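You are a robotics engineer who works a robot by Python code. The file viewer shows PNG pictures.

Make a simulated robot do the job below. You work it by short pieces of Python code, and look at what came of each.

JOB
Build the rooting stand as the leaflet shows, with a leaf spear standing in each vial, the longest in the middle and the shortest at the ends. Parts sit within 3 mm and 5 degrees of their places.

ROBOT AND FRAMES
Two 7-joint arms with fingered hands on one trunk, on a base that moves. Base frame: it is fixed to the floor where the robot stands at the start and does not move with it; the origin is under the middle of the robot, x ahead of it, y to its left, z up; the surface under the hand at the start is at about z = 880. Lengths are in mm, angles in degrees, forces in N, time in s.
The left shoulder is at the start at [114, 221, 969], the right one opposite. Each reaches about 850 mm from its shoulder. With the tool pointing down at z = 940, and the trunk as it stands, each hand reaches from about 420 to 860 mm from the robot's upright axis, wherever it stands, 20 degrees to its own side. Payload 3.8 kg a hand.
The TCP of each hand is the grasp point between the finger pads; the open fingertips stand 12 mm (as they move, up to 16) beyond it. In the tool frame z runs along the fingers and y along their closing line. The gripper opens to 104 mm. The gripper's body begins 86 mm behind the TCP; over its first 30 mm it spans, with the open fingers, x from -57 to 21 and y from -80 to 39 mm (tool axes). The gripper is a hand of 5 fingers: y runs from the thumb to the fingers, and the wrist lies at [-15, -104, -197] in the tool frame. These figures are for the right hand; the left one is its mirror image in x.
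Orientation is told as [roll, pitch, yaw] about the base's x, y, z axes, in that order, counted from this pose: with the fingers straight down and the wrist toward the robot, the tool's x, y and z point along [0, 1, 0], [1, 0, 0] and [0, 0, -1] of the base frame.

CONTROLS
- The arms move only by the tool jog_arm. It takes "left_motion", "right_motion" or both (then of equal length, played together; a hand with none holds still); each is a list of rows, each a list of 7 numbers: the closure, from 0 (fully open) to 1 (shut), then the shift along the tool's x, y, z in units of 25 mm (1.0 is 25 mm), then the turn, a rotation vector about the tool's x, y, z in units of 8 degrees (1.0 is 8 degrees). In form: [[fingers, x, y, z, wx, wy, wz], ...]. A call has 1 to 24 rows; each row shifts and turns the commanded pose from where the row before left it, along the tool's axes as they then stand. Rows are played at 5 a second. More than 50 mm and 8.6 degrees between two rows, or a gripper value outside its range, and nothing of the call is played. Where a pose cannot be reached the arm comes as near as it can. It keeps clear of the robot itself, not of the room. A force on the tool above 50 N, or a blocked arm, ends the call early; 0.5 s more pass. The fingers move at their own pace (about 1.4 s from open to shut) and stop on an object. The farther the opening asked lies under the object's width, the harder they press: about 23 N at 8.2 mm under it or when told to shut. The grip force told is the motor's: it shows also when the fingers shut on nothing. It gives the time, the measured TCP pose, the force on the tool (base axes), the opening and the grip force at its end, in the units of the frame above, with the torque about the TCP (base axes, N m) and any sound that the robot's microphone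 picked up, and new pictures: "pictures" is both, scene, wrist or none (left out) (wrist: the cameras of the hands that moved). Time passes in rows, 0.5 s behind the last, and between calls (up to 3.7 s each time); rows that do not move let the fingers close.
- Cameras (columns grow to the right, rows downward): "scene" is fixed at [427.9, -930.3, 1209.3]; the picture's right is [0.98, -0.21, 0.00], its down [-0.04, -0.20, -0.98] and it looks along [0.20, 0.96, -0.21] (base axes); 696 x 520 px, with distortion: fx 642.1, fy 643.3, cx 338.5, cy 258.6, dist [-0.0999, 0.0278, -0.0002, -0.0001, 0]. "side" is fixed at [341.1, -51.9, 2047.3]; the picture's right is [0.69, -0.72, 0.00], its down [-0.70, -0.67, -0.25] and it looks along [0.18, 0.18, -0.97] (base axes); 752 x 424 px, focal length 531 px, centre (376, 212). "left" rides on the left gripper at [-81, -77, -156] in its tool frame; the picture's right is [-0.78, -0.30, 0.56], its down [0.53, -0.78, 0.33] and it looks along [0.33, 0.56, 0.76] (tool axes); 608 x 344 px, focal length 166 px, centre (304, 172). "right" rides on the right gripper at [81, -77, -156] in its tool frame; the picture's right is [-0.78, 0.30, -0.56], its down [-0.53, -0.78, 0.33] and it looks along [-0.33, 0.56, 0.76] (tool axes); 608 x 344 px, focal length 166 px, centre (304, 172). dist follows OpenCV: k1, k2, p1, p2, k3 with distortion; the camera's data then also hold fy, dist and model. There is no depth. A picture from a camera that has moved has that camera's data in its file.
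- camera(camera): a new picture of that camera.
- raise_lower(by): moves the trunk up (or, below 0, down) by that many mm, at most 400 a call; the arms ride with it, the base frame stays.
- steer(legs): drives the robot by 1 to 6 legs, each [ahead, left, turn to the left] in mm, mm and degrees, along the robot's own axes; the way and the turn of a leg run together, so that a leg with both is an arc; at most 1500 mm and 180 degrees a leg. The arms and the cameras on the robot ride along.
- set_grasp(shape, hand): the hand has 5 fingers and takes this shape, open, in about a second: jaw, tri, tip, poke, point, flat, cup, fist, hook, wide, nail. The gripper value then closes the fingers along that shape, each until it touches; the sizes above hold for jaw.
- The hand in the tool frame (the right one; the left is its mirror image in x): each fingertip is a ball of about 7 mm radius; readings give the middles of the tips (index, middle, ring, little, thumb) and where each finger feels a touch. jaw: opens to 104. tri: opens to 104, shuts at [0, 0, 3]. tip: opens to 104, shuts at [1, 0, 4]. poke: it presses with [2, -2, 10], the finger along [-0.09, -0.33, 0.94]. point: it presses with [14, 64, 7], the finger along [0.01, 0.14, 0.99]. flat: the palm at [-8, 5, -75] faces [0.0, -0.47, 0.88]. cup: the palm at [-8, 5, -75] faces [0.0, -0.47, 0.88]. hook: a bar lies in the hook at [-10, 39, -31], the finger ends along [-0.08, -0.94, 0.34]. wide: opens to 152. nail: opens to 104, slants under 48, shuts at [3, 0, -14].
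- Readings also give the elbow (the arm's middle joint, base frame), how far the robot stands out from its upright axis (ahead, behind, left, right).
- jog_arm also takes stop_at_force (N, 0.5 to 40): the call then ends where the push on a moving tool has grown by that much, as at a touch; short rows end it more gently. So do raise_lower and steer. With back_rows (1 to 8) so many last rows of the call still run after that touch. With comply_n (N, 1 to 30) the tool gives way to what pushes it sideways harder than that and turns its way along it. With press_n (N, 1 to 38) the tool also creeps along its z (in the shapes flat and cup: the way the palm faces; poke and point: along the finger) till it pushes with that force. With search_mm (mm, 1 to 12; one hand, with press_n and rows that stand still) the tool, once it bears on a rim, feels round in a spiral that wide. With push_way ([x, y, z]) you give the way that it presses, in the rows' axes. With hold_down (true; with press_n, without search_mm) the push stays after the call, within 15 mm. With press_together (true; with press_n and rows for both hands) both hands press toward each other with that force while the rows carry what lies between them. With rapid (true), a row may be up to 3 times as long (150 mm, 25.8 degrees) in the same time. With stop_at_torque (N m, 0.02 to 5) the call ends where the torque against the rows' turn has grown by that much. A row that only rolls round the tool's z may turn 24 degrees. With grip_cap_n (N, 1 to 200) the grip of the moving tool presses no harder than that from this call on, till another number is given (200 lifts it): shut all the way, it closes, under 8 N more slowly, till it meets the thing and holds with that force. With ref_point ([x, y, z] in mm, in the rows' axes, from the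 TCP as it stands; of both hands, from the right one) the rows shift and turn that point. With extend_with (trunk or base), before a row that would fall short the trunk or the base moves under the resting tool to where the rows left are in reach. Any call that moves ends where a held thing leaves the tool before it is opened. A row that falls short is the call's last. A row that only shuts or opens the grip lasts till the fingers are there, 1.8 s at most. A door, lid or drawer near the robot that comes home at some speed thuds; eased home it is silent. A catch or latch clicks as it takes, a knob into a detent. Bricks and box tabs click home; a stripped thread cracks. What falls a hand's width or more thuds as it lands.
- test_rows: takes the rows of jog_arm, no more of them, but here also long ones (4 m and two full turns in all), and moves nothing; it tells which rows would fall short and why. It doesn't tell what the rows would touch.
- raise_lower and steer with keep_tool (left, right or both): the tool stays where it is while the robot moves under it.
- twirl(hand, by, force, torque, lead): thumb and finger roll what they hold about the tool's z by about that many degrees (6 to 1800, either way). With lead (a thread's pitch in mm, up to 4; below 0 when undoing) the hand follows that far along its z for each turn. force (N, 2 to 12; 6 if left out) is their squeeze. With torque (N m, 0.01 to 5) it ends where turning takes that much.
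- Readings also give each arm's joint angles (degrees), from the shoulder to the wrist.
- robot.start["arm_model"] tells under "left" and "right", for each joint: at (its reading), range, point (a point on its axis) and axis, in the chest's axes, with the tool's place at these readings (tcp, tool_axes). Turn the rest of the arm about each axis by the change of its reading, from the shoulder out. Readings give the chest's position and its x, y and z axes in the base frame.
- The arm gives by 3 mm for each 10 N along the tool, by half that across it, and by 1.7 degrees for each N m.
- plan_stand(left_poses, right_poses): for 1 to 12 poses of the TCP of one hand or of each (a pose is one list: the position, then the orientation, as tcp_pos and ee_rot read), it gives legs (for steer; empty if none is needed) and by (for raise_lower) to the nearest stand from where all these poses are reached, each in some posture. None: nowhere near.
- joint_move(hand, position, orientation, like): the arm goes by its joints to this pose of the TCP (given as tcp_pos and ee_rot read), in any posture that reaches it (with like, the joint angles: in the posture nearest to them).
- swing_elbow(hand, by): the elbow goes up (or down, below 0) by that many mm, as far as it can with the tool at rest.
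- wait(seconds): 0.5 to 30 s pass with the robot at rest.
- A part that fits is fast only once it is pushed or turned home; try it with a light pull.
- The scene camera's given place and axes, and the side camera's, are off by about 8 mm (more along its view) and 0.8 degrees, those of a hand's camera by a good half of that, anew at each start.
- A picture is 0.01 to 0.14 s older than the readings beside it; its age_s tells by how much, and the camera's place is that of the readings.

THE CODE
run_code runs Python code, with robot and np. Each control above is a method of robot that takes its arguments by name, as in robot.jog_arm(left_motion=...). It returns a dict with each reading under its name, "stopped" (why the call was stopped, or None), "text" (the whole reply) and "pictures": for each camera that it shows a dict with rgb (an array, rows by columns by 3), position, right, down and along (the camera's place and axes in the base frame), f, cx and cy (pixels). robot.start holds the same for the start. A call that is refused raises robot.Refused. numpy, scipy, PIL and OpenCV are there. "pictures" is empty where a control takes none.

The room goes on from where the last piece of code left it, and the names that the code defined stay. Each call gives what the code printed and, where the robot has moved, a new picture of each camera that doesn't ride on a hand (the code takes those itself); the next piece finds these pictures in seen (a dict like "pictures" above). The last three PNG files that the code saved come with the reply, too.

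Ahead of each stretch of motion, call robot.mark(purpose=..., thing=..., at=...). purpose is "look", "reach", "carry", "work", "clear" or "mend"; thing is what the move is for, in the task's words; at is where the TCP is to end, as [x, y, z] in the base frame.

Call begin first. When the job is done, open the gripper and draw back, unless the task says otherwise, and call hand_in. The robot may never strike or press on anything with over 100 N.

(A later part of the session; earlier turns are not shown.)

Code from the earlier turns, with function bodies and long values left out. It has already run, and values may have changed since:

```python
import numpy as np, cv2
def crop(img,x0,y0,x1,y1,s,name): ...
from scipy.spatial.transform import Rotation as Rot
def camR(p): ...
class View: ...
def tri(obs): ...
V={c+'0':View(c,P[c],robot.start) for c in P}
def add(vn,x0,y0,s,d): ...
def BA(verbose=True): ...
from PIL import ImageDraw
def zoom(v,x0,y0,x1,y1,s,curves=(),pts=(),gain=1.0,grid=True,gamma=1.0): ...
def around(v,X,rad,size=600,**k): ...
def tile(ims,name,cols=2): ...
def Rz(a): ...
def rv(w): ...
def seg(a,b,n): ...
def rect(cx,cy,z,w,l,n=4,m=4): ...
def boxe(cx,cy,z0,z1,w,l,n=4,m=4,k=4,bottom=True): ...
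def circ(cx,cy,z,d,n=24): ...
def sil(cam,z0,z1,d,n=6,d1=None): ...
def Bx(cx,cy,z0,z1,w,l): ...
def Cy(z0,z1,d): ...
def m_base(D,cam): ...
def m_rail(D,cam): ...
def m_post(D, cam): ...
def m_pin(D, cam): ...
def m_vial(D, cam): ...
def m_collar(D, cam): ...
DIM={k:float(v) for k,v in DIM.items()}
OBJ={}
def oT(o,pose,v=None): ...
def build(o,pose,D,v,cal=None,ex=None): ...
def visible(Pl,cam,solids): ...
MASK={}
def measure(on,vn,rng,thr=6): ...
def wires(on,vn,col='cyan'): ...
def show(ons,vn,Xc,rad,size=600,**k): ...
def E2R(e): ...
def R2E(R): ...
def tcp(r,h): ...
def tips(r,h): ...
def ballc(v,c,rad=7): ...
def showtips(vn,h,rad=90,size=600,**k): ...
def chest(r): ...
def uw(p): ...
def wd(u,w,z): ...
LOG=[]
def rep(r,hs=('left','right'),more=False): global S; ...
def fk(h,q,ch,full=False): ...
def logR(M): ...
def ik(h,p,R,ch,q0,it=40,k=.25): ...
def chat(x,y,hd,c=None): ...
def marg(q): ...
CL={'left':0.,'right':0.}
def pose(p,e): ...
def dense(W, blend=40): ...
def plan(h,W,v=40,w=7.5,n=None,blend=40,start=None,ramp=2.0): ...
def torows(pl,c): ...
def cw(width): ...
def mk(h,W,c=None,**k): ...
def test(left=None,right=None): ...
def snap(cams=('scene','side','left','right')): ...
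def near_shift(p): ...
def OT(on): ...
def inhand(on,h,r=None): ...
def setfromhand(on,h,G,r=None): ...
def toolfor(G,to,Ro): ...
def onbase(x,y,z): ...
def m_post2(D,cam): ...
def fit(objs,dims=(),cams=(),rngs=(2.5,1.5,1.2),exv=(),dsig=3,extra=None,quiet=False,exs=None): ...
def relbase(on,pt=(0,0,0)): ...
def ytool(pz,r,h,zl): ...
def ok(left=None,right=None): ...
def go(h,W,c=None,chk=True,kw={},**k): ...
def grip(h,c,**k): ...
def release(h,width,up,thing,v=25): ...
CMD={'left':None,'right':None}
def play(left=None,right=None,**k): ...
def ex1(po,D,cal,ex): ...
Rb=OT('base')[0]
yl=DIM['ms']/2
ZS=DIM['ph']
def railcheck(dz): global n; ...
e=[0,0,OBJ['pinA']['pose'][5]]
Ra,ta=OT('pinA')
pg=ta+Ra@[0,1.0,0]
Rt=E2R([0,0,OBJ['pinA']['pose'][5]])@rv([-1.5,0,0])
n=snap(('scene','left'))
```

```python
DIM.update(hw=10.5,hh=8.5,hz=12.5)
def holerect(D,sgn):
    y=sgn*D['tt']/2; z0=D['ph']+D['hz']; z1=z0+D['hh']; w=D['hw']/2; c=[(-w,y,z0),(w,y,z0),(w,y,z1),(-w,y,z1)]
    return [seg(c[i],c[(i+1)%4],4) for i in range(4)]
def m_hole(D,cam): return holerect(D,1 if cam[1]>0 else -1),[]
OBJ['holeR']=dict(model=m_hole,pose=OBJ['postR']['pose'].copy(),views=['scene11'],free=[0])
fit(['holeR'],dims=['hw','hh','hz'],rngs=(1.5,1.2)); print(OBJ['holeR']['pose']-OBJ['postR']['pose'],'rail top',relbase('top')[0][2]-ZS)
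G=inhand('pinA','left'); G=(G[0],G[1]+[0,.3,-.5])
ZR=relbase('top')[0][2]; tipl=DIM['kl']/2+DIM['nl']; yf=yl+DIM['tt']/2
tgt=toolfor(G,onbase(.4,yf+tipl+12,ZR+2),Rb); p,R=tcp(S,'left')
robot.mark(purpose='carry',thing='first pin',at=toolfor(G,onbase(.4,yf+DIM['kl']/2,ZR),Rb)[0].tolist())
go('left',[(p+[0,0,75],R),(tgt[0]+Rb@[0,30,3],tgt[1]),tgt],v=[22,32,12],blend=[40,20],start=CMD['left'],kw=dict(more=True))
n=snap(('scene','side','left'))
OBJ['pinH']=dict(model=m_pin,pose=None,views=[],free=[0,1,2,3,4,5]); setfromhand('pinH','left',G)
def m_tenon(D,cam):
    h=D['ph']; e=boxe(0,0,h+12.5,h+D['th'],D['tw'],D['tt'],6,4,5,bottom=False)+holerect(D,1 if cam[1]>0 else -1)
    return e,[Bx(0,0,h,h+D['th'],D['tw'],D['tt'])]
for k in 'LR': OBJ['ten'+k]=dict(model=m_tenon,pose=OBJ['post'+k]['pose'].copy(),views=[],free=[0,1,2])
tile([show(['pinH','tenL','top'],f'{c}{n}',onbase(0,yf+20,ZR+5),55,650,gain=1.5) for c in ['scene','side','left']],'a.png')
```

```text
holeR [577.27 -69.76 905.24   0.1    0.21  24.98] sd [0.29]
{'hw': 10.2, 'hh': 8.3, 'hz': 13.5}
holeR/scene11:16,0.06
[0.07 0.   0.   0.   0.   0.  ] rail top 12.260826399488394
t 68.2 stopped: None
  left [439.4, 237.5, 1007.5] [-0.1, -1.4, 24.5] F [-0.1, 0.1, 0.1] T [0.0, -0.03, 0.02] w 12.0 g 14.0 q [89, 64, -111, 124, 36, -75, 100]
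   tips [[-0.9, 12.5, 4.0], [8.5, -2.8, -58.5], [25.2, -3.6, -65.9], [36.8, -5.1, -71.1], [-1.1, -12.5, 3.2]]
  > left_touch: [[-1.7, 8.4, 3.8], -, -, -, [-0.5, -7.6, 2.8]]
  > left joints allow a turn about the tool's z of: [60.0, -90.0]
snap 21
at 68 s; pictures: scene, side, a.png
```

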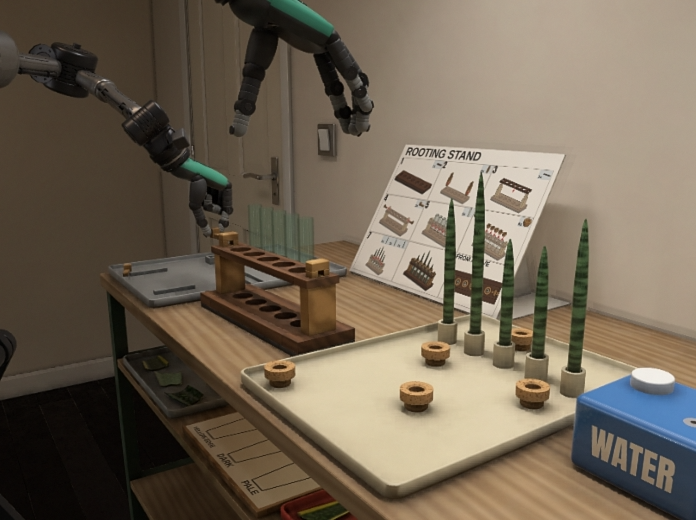

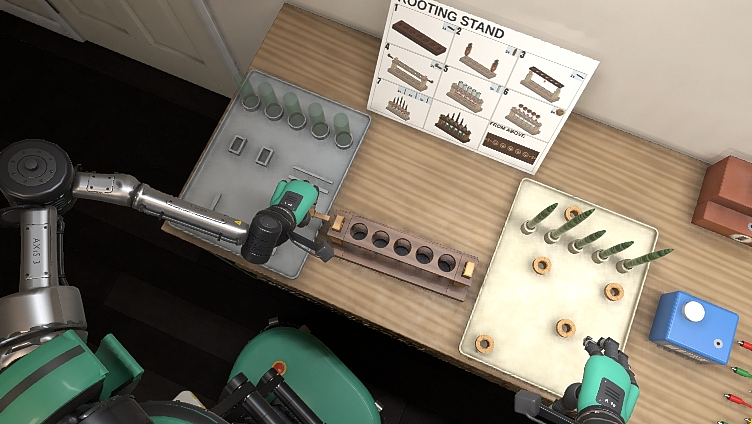

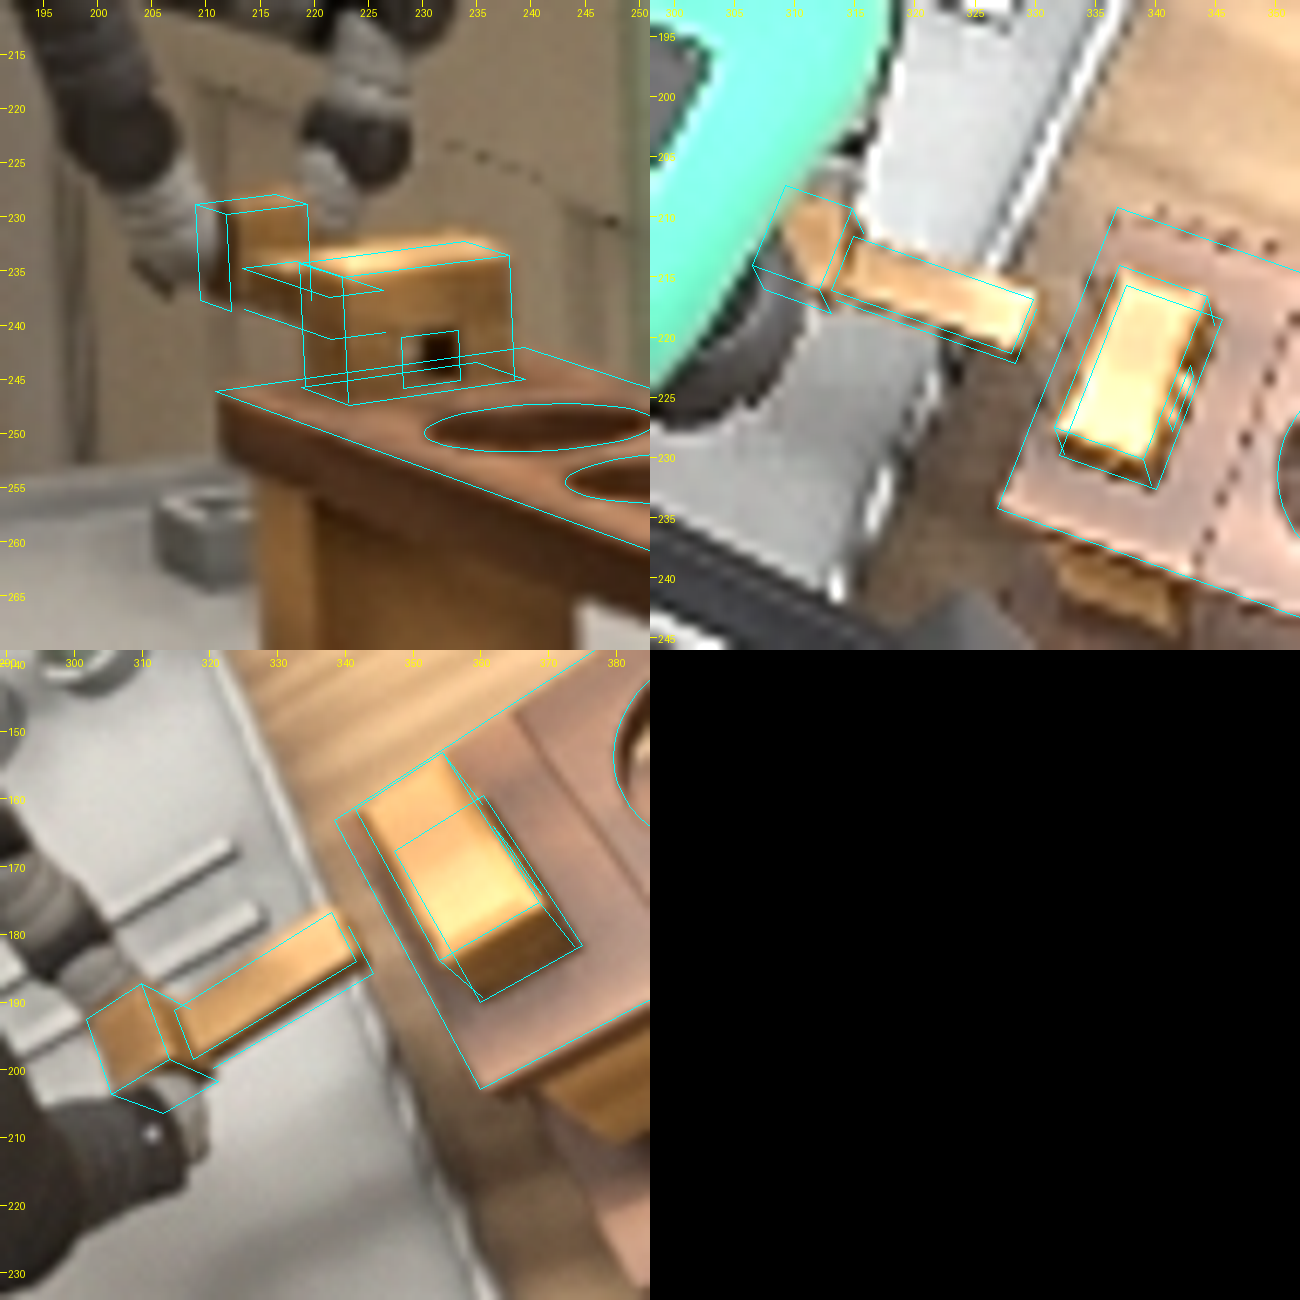

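```python
def pin_masks(n):
    MASK[('pinH',f'left{n}')]=[[(295,204),(309,200),(316,200),(322,206),(320,216),(295,222)]]
OBJ['top']['views']=['scene21','side21','left21']; OBJ['top']['free']=[0,1,2,5]; OBJ['top']['pose'][3:5]=0
def m_top(D,cam):
    e=rect(0,0,0,D['rw'],D['rl'],5,24)
    for i in range(5): e+=circ(0,(2-i)*D['hs'],0,D['rd'])
    return e,[Bx(0,s*D['ms']/2,0,21,D['tw'],D['tt']) for s in(-1,1)]
OBJ['top']['model']=m_top
OBJ['tenL']['views']=['scene21','side21','left21']; OBJ['tenR']['views']=['scene21','side21']
fit(['top','tenL','tenR'],exv=['left21'],rngs=(1.5,1.2))
OBJ['pinH']['views']=['scene21','side21','left21']; pin_masks(21)
MASK[('pinH','side21')]=[[(295,195),(312,205),(309,211),(311,217),(312,225),(295,230)]]
MASK[('pinH','scene21')]=[[(219,232.5),(240,230),(240,250),(219,250)],[(200,225),(210.5,229),(210.5,240),(200,240)]]
fit(['pinH'],rngs=(1.5,1.2))
def relto(on,ref,pt=(0,0,0),z=0):
    Rb_,tb=OT(ref);Ro,to=OT(on); return (to+Ro@np.array(pt,float)-tb)@Rb_-[0,0,z], Rot.from_matrix(Rb_.T@Ro).as_euler('xyz',degrees=True)
print('tip',relto('pinH','tenL',(0,-tipl,0),ZS),'head',relto('pinH','tenL',(0,0,0),ZS)[0],'railtop',relto('top','tenL',(0,yl,0),ZS)[0],inhand('pinH','left'))
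tile([show(['pinH','tenL','top'],f'{c}{n}',onbase(0,yf+25,ZR+8),35,650,gain=1.5) for c in ['scene','left']],'a.png')
```

```text
top [520.62  55.57 987.39   0.     0.    24.24] sd [0.11 0.14 0.1  0.07]
tenL [463.   181.83 905.69   0.24   0.05  24.23] sd [0.22 0.24 0.3 ]
tenR [577.09 -69.55 905.34   0.1    0.21  24.98] sd [0.19 0.29 0.24]
left21 [-0.11 -0.11  0.25  0.01 -0.04  0.03]
top/scene21:158,0.17 top/side21:174,0.16 top/left21:125,0.09 tenL/scene21:48,0.34 tenL/side21:45,0.37 tenL/left21:43,0.24 tenR/scene21:49,0.19 tenR/side21:46,0.54
pinH [441.06 235.72 992.92   1.78  -2.14  26.37] sd [0.45 0.38 0.49 1.76 1.77 1.07]
pinH/scene21:29,0.31 pinH/side21:45,0.21 pinH/left21:46,0.18
tip (array([ 3.51, 20.06, 16.37]), array([ 1.55, -2.19,  2.14])) head [ 2.03 58.5  17.4 ] railtop [ 0.63 -0.67 12.12] (array([[ 0.03,  1.  , -0.03],
       [ 1.  , -0.03, -0.01],
       [-0.01, -0.03, -1.  ]]), array([-2.29,  0.42, 14.6 ]))
at 68 s; pictures: a.png
```

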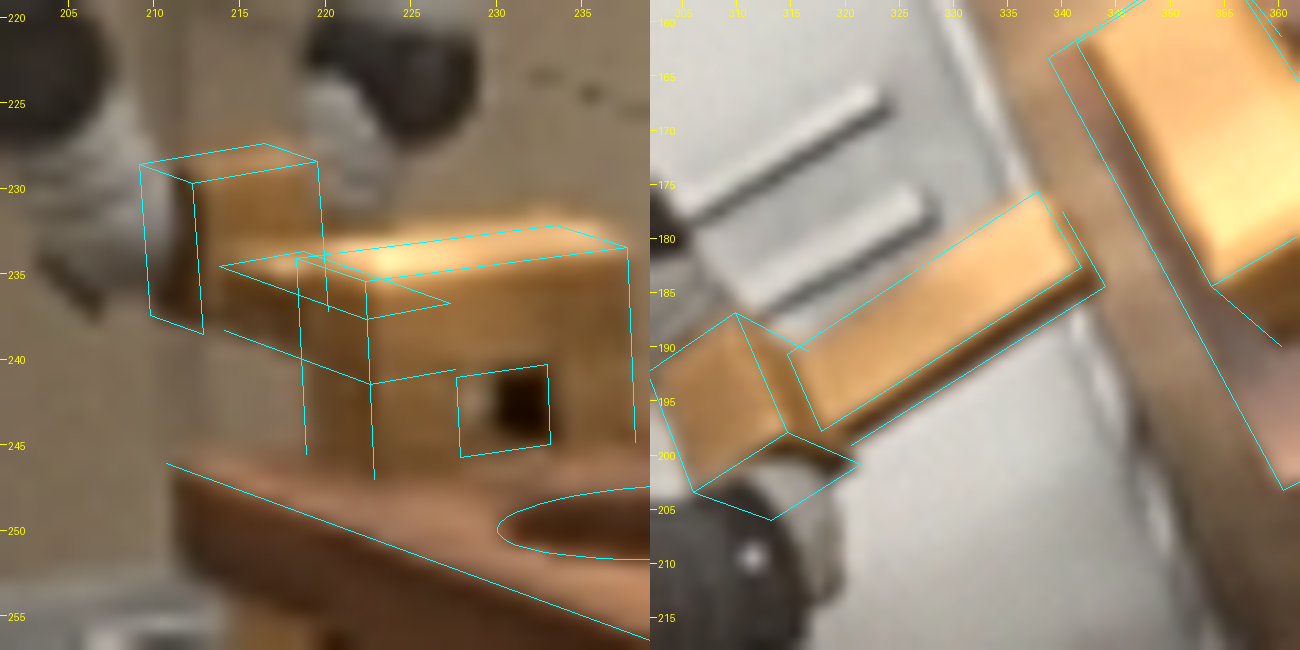

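```python
OBJ['pinH']['pose'][3:5]=0; OBJ['pinH']['free']=[0,1,2,5]
fit(['pinH'],rngs=(1.5,1.2))
print('tip',relto('pinH','tenL',(0,-tipl,0),ZS),'head',relto('pinH','tenL',(0,0,0),ZS)[0],inhand('pinH','left')[1])
G=inhand('pinH','left'); Rt_,tt_=OT('tenL'); Rt_=Rz(24.25); tt_=tt_+OT('tenL')[0]@[0,0,ZS+16]-[0,0,16]
HZ=13.5
a=toolfor(G,tt_+Rt_@[0,DIM['tt']/2+tipl+10,HZ+.7],Rt_); b=toolfor(G,tt_+Rt_@[0,DIM['tt']/2+tipl+3,HZ+.3],Rt_)
play(mk('left',[a,b],v=4,blend=2,ramp=1),stop_at_force=2)
n=snap(('scene','side','left')); setfromhand('pinH','left',G); pin_masks(n)
OBJ['top']['views']=[f'left{n}']; OBJ['top']['free']=[]; OBJ['tenL']['views']=[f'left{n}']; OBJ['tenL']['free']=[]
print('predicted tip',relto('pinH','tenL',(0,-tipl,0),ZS))
tile([show(['pinH','tenL','top'],f'{c}{n}',onbase(0,yf+20,ZR+8),38,650,gain=1.5) for c in ['scene','side','left']],'a.png')
```

```text
pinH [441.04 235.32 992.54   0.     0.    25.93] sd [0.3  0.31 0.35 0.8 ]
pinH/scene21:29,0.32 pinH/side21:45,0.18 pinH/left21:47,0.24
tip (array([ 2.99, 19.68, 17.18]), array([-0.24, -0.05,  1.69])) head [ 1.85 58.15 17.02] [-2.64  0.22 14.98]
t 69.5 stopped: None
  left [439.5, 229.2, 1002.4] [-0.1, -1.3, 22.6] F [0.2, -0.1, 0.2] T [0.0, -0.03, 0.01] w 11.9 g 14.2 q [89, 62, -111, 124, 36, -74, 99]
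  > left_touch: [[-1.0, 8.3, 3.6], -, -, -, [-1.1, -8.4, 2.9]]
  > left joints allow a turn about the tool's z of: [60.0, -90.0]
snap 22
predicted tip (array([-1.71, 12.01, 12.11]), array([-0.23,  0.05, -0.21]))
at 69 s; pictures: scene, side, a.png
```

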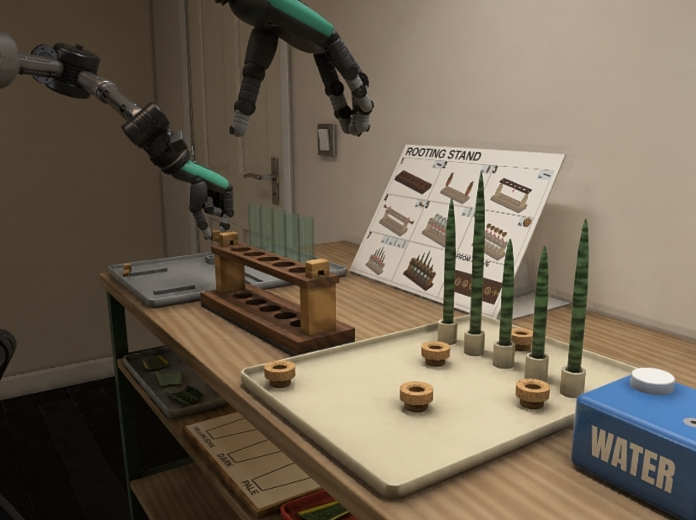

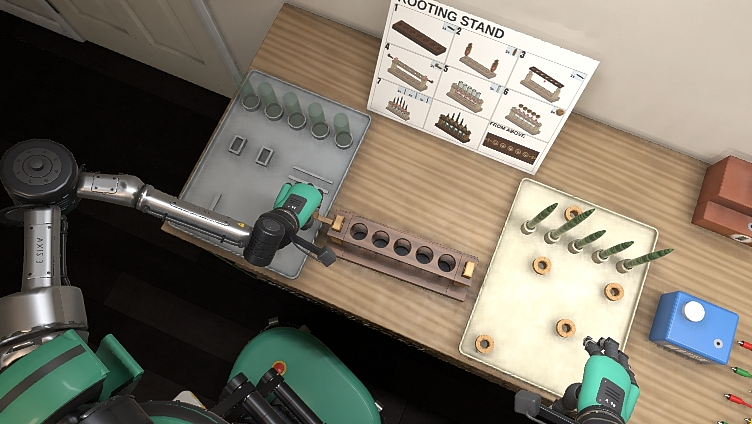

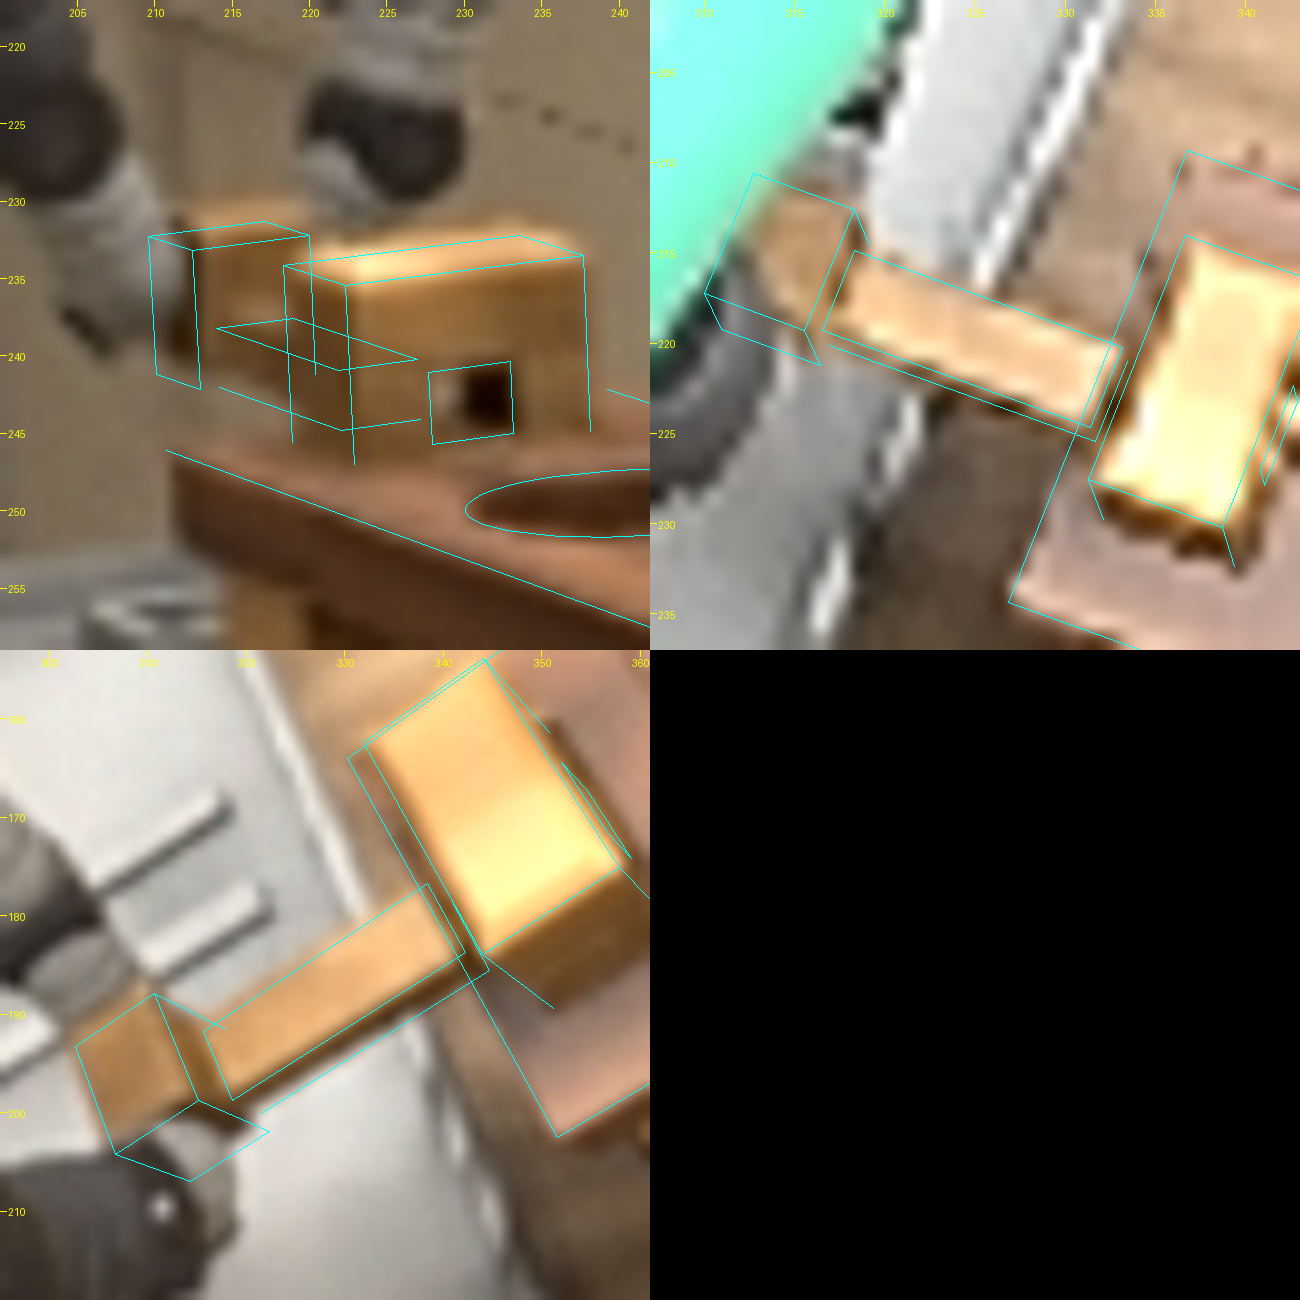

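```python
def pinfit(n,ten,sm,dm):
    OBJ['top']['views']=[f'left{n}']; OBJ['top']['free']=[]; OBJ[ten]['views']=[f'left{n}']; OBJ[ten]['free']=[]
    fit(['top',ten],exv=[f'left{n}'],rngs=(1.5,1.2),exs=[1,1,1,.1,.1,.1])
    v=V[f'left{n}']; print('camera shift',(v.R0@v.ex[:3])@Rb)
    OBJ['pinH']['views']=[f'{c}{n}' for c in('scene','side','left')]
    MASK[('pinH',f'scene{n}')]=sm; MASK[('pinH',f'side{n}')]=dm
    fit(['pinH'],rngs=(1.5,1.2))
    print('tip',relto('pinH',ten,(0,-tipl,0),ZS),'head',relto('pinH',ten,(0,0,0),ZS)[0],inhand('pinH','left')[1])
pinfit(22,'tenL',[[(218.5,232.8),(240,230),(240,250),(218.5,250)],[(200,225),(211,229),(211,243),(200,243)]],[[(295,195),(315,208),(312,214),(315,220),(315,228),(295,230)]])
v=V['left21']; print('camera shift 21',(v.R0@v.ex[:3])@Rb)
tile([show(['pinH','tenL','top'],f'{c}{n}',onbase(0,yf+20,ZR+8),32,450,gain=1.5) for c in ['scene','side','left']],'a.png',3)
```

```text
left22 [ 0.57 -0.33  0.61  0.02 -0.03 -0.01]
top/left22:132,0.14 tenL/left22:43,0.41
camera shift [ 0.43 -0.43 -0.66]
pinH [442.11 227.04 988.86   0.     0.1   21.88] sd [0.29 0.33 0.34 0.76]
pinH/scene22:28,0.17 pinH/side22:45,0.23 pinH/left22:46,0.20
tip (array([-2.15, 11.69, 13.53]), array([-0.23,  0.04, -2.36])) head [-0.57 50.14 13.38] [-2.97  1.27 13.58]
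camera shift 21 [ 0.26  0.11 -0.09]
at 69 s; pictures: a.png
```

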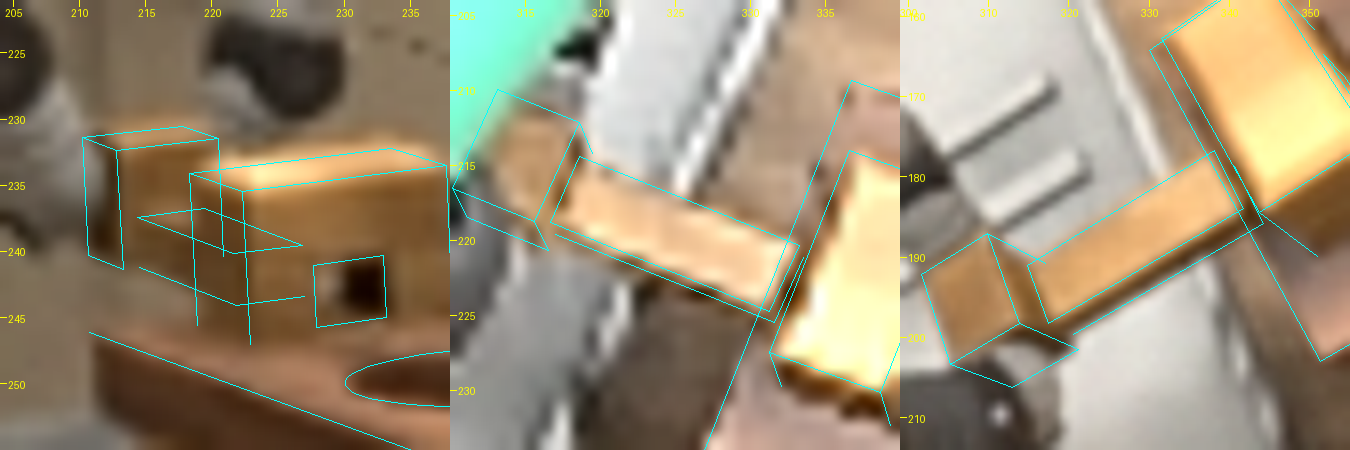

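```python
p,R=tcp(S,'left')
play(mk('left',[(p+Rt_@[.4,-2,0],Rz(1.2)@R)],v=2,ramp=1),stop_at_force=2)
G=inhand('pinH','left',V[f'left{n}'].r)
n=snap(('scene','side','left')); setfromhand('pinH','left',G); pin_masks(n)
print('predicted tip',relto('pinH','tenL',(0,-tipl,0),ZS))
pinfit(n,'tenL',[[(218.5,232.8),(240,230),(240,250),(218.5,250)],[(200,225),(211.5,229),(211.5,243),(200,243)]],[[(295,195),(316,208),(313,214),(316,220),(316,228),(295,230)]])
tile([show(['pinH','tenL','top'],f'{c}{n}',onbase(0,yf+20,ZR+8),32,450,gain=1.5) for c in ['scene','side','left']],'a.png',3)
```

```text
t 70.3 stopped: None
  left [442.9, 228.0, 1002.4] [-0.1, -1.3, 23.6] F [1.1, 0.8, -0.4] T [0.01, 0.0, -0.03] w 11.9 g 13.6 q [88, 62, -111, 124, 36, -75, 100]
  > left_touch: [[-1.0, 8.1, 4.4], -, -, -, [-0.3, -8.6, 2.0]]
  > left joints allow a turn about the tool's z of: [60.0, -90.0]
snap 23
predicted tip (array([ 1.18,  9.21, 13.54]), array([-0.23,  0.04, -1.36]))
left23 [-0.56 -0.41  1.22  0.04 -0.06  0.01]
top/left23:131,0.17 tenL/left23:42,0.38
camera shift [ 1.19  0.6  -0.45]
pinH [443.91 224.66 988.87   0.     0.1   21.74] sd [0.32 0.33 0.39 0.81]
pinH/scene23:31,0.38 pinH/side23:46,0.37 pinH/left23:46,0.21
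tip (array([-1.57,  8.79, 13.56]), array([-0.23,  0.04, -2.49])) head [ 0.1  47.23 13.41] [-3.44 -0.72 13.52]
at 70 s; pictures: scene, side, a.png
```

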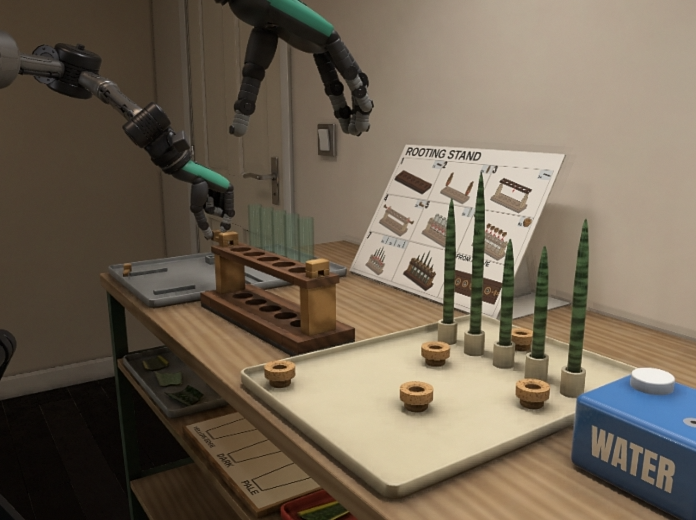

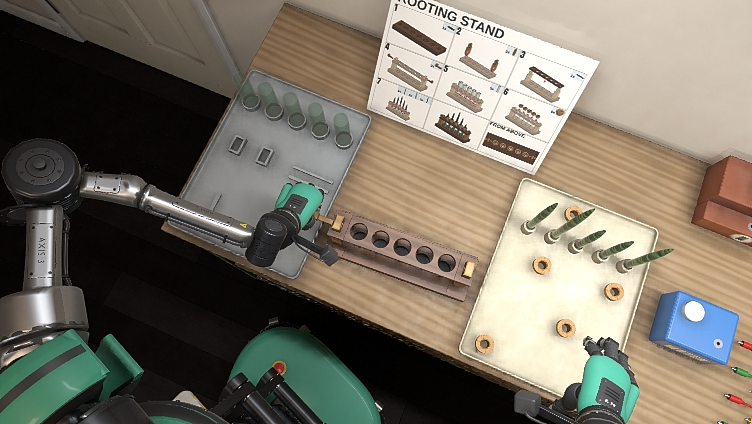

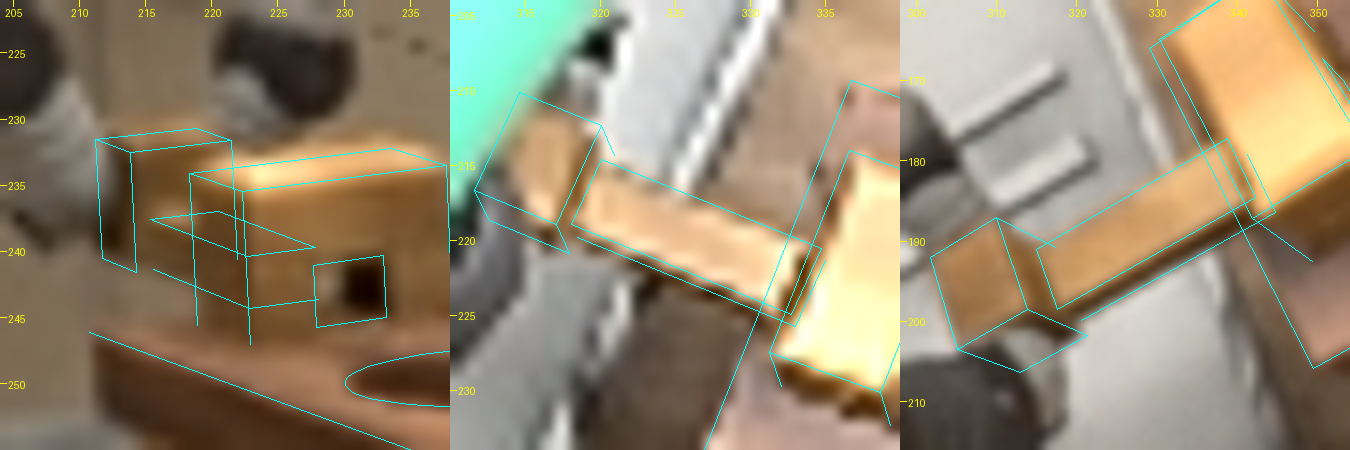

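```python
def mark_(im,x0,y0,s,segs):
    d=ImageDraw.Draw(im)
    for a,b in segs: d.line([((a[0]-x0)*s,(a[1]-y0)*s),((b[0]-x0)*s,(b[1]-y0)*s)],fill='cyan')
    return im
sg=[((315,190.8),(337.7,175.8)),((318,197.8),(341.8,182.6))]
tile([mark_(zoom(V[f'left{k}'],295,165,355,215,11),295,165,11,sg) for k in(20,21,22,23)],'a.png')
tile([zoom(V[f'scene{k}'],204,222,240,252,18,gain=1.6) for k in(21,22,23)],'b.png')
print([ (l['clock'],l['left_ft_force'],l.get('left_mean force')) for l in LOG[-4:]])
print(robot.wait(seconds=1)['left_mean force'])
```

```text
[(65.3, [-0.2, -0.3, -0.9], None), (68.2, [-0.1, 0.1, 0.1], None), (69.5, [0.2, -0.1, 0.2], None), (70.3, [1.1, 0.8, -0.4], None)]
[-0.06, 0.14, -0.04]
at 71 s; pictures: scene, side, a.png, b.png
```

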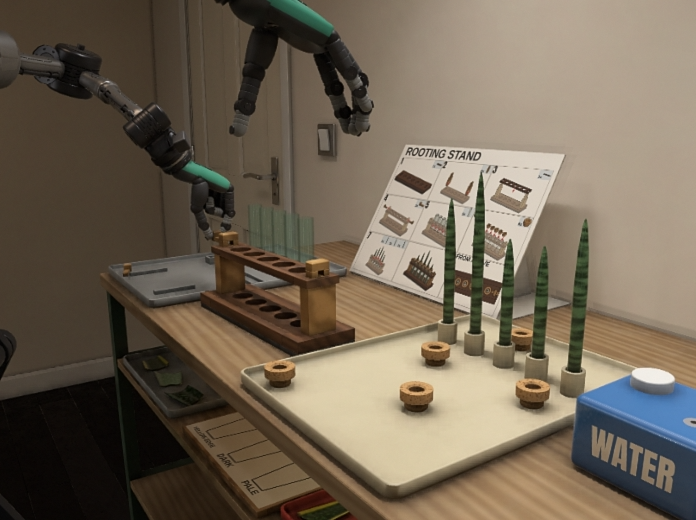

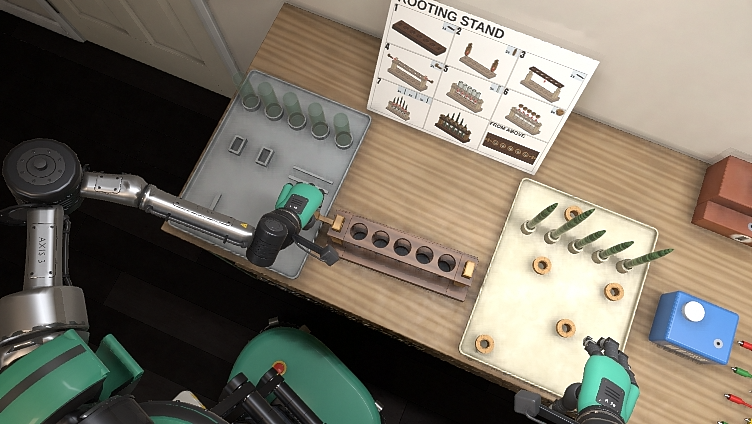

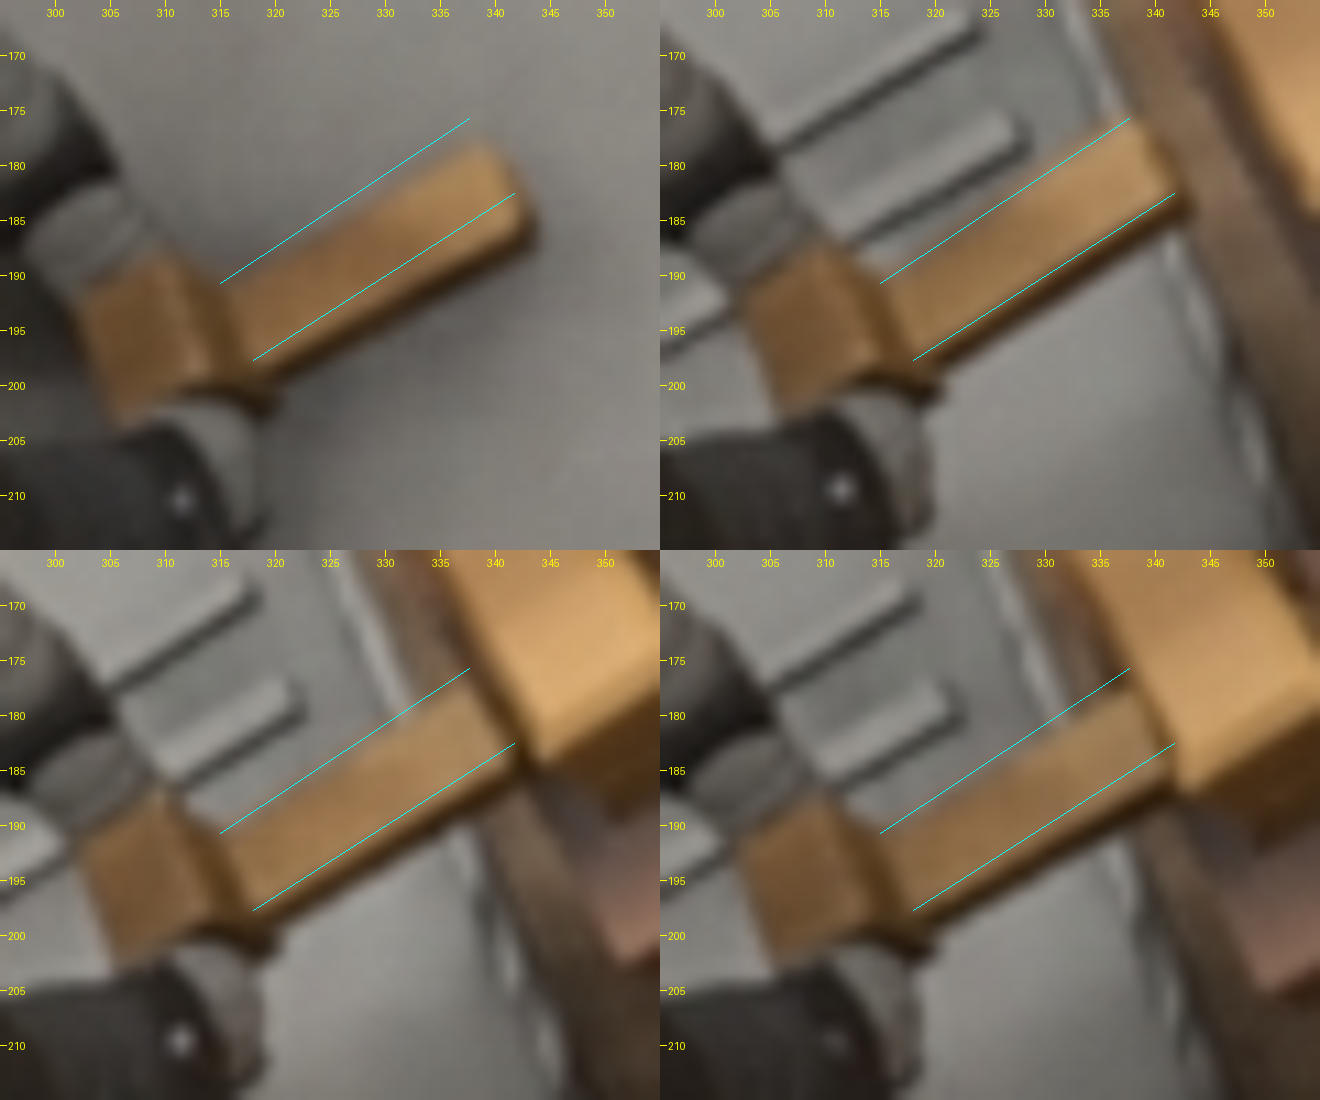

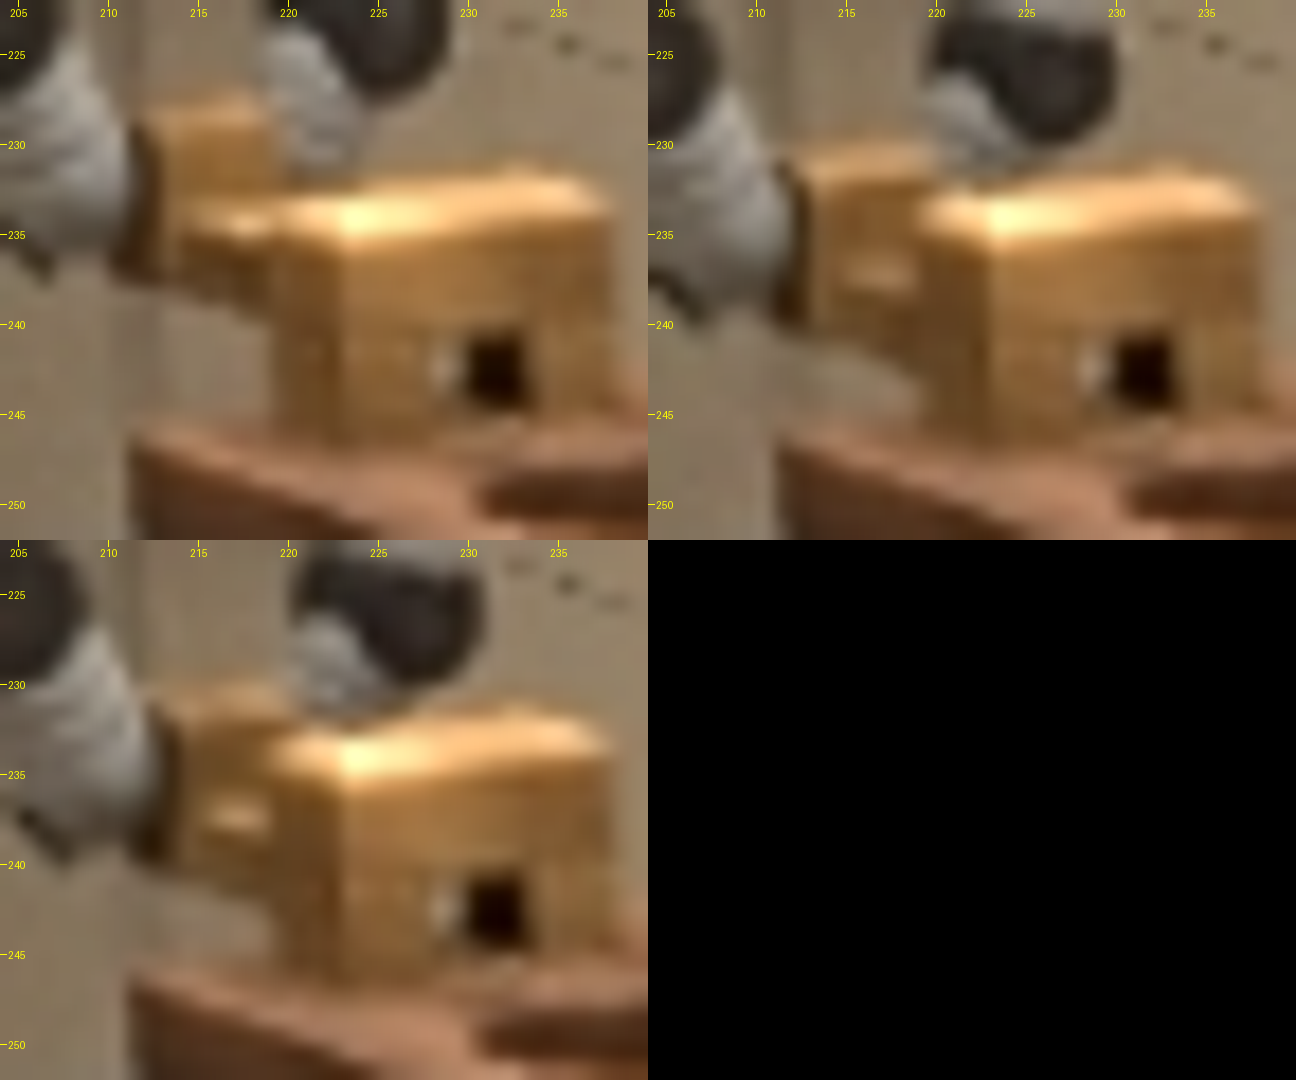

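```python
n=snap(('scene','side','left')); pin_masks(n); rep(V[f'left{n}'].r,['left'],True)
pinfit(n,'tenL',MASK[('pinH','scene23')],MASK[('pinH','side23')])
tile([mark_(zoom(V[f'left{k}'],295,165,355,215,11,gain=1.3),295,165,11,sg) for k in(23,n)]+[zoom(V[f'side{k}'],312,206,348,236,18) for k in(23,n)],'a.png')
```

```text
snap 24
t 70.3 stopped: None
  left [442.9, 228.0, 1002.4] [-0.1, -1.3, 23.6] F [1.1, 0.8, -0.4] T [0.01, 0.0, -0.03] w 11.9 g 13.6 q [88, 62, -111, 124, 36, -75, 100]
   tips [[-0.9, 12.5, 4.0], [8.5, -2.8, -58.5], [25.2, -3.6, -65.9], [36.8, -5.1, -71.1], [0.0, -12.6, 2.7]]
  > left_touch: [[-1.0, 8.1, 4.4], -, -, -, [-0.3, -8.6, 2.0]]
  > left joints allow a turn about the tool's z of: [60.0, -90.0]
left24 [-0.49 -0.56  1.23  0.04 -0.05  0.01]
top/left24:131,0.15 tenL/left24:42,0.41
camera shift [ 1.28  0.48 -0.44]
pinH [444.2  224.72 988.54   0.     0.1   21.58] sd [0.29 0.32 0.37 0.75]
pinH/scene24:28,0.21 pinH/side24:45,0.31 pinH/left24:48,0.19
tip (array([-1.39,  8.73, 13.22]), array([-0.23,  0.04, -2.65])) head [ 0.39 47.17 13.07] [-3.5  -0.43 13.86]
at 71 s; pictures: a.png
```

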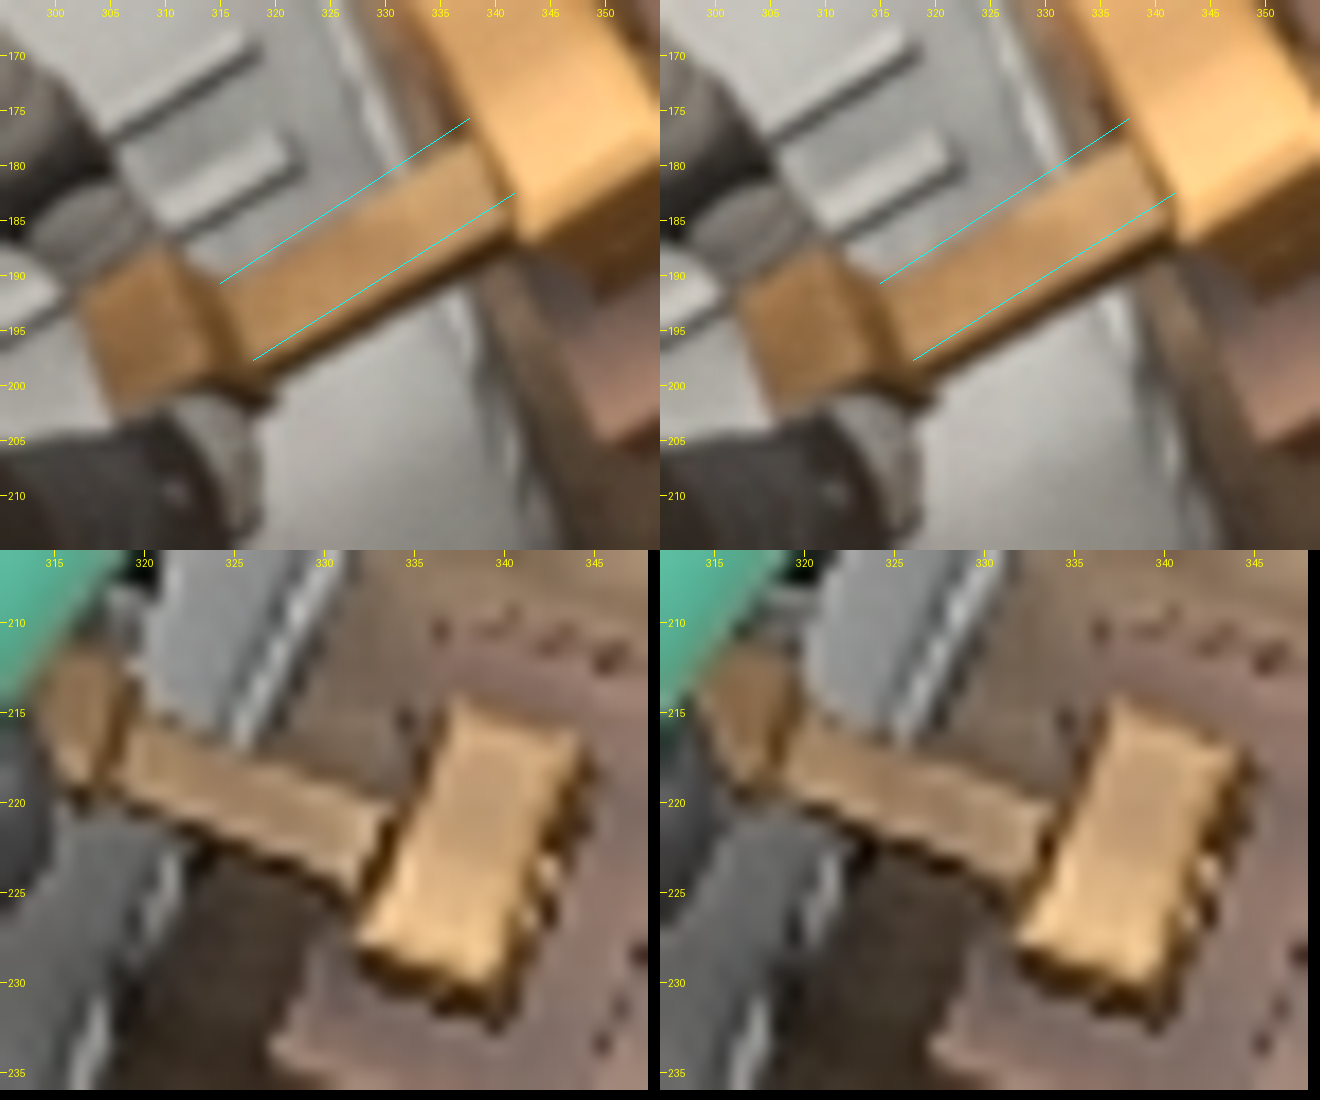

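```python
robot.mark(purpose='work',thing='first pin',at=toolfor(inhand('pinH','left'),onbase(0,yf+DIM['kl']/2,ZR),Rb)[0].tolist())
p,R=tcp(S,'left'); R1=Rz(2.2)@R
rows=torows((np.array([p,p,p]+[p+Rt_@[0,-1.6*i,0] for i in range(1,6)]),[R,R1,R1]+[R1]*5,np.zeros(8)),1)
play(rows,stop_at_force=2)
print((tcp(S,'left')[0]-p)@Rt_)
G=inhand('pinH','left',V[f'left{n}'].r)
n=snap(('scene','side','left')); setfromhand('pinH','left',G); pin_masks(n)
print('predicted tip',relto('pinH','tenL',(0,-tipl,0),ZS))
tile([mark_(zoom(V[f'left{n}'],295,165,355,215,11,gain=1.3),295,165,11,sg),zoom(V[f'side{n}'],312,206,348,236,18),zoom(V[f'scene{n}'],204,222,240,252,18,gain=1.6)],'a.png')
```

```text
t 73.1 stopped: None
  left [446.3, 220.1, 1003.0] [0.0, -1.3, 26.0] F [-0.8, 0.1, -0.4] T [0.0, 0.01, 0.0] w 11.9 g 14.0 q [88, 59, -110, 122, 37, -77, 103]
  > left_touch: [[-1.3, 7.7, 4.1], -, -, -, [-0.2, -6.8, 2.7]]
  > left joints allow a turn about the tool's z of: [60.0, -90.0]
[-0.14 -8.6   0.6 ]
snap 25
predicted tip (array([ 0.23,  0.11, 13.79]), array([-0.13,  0.05, -0.25]))
at 73 s; pictures: scene, side, a.png
```

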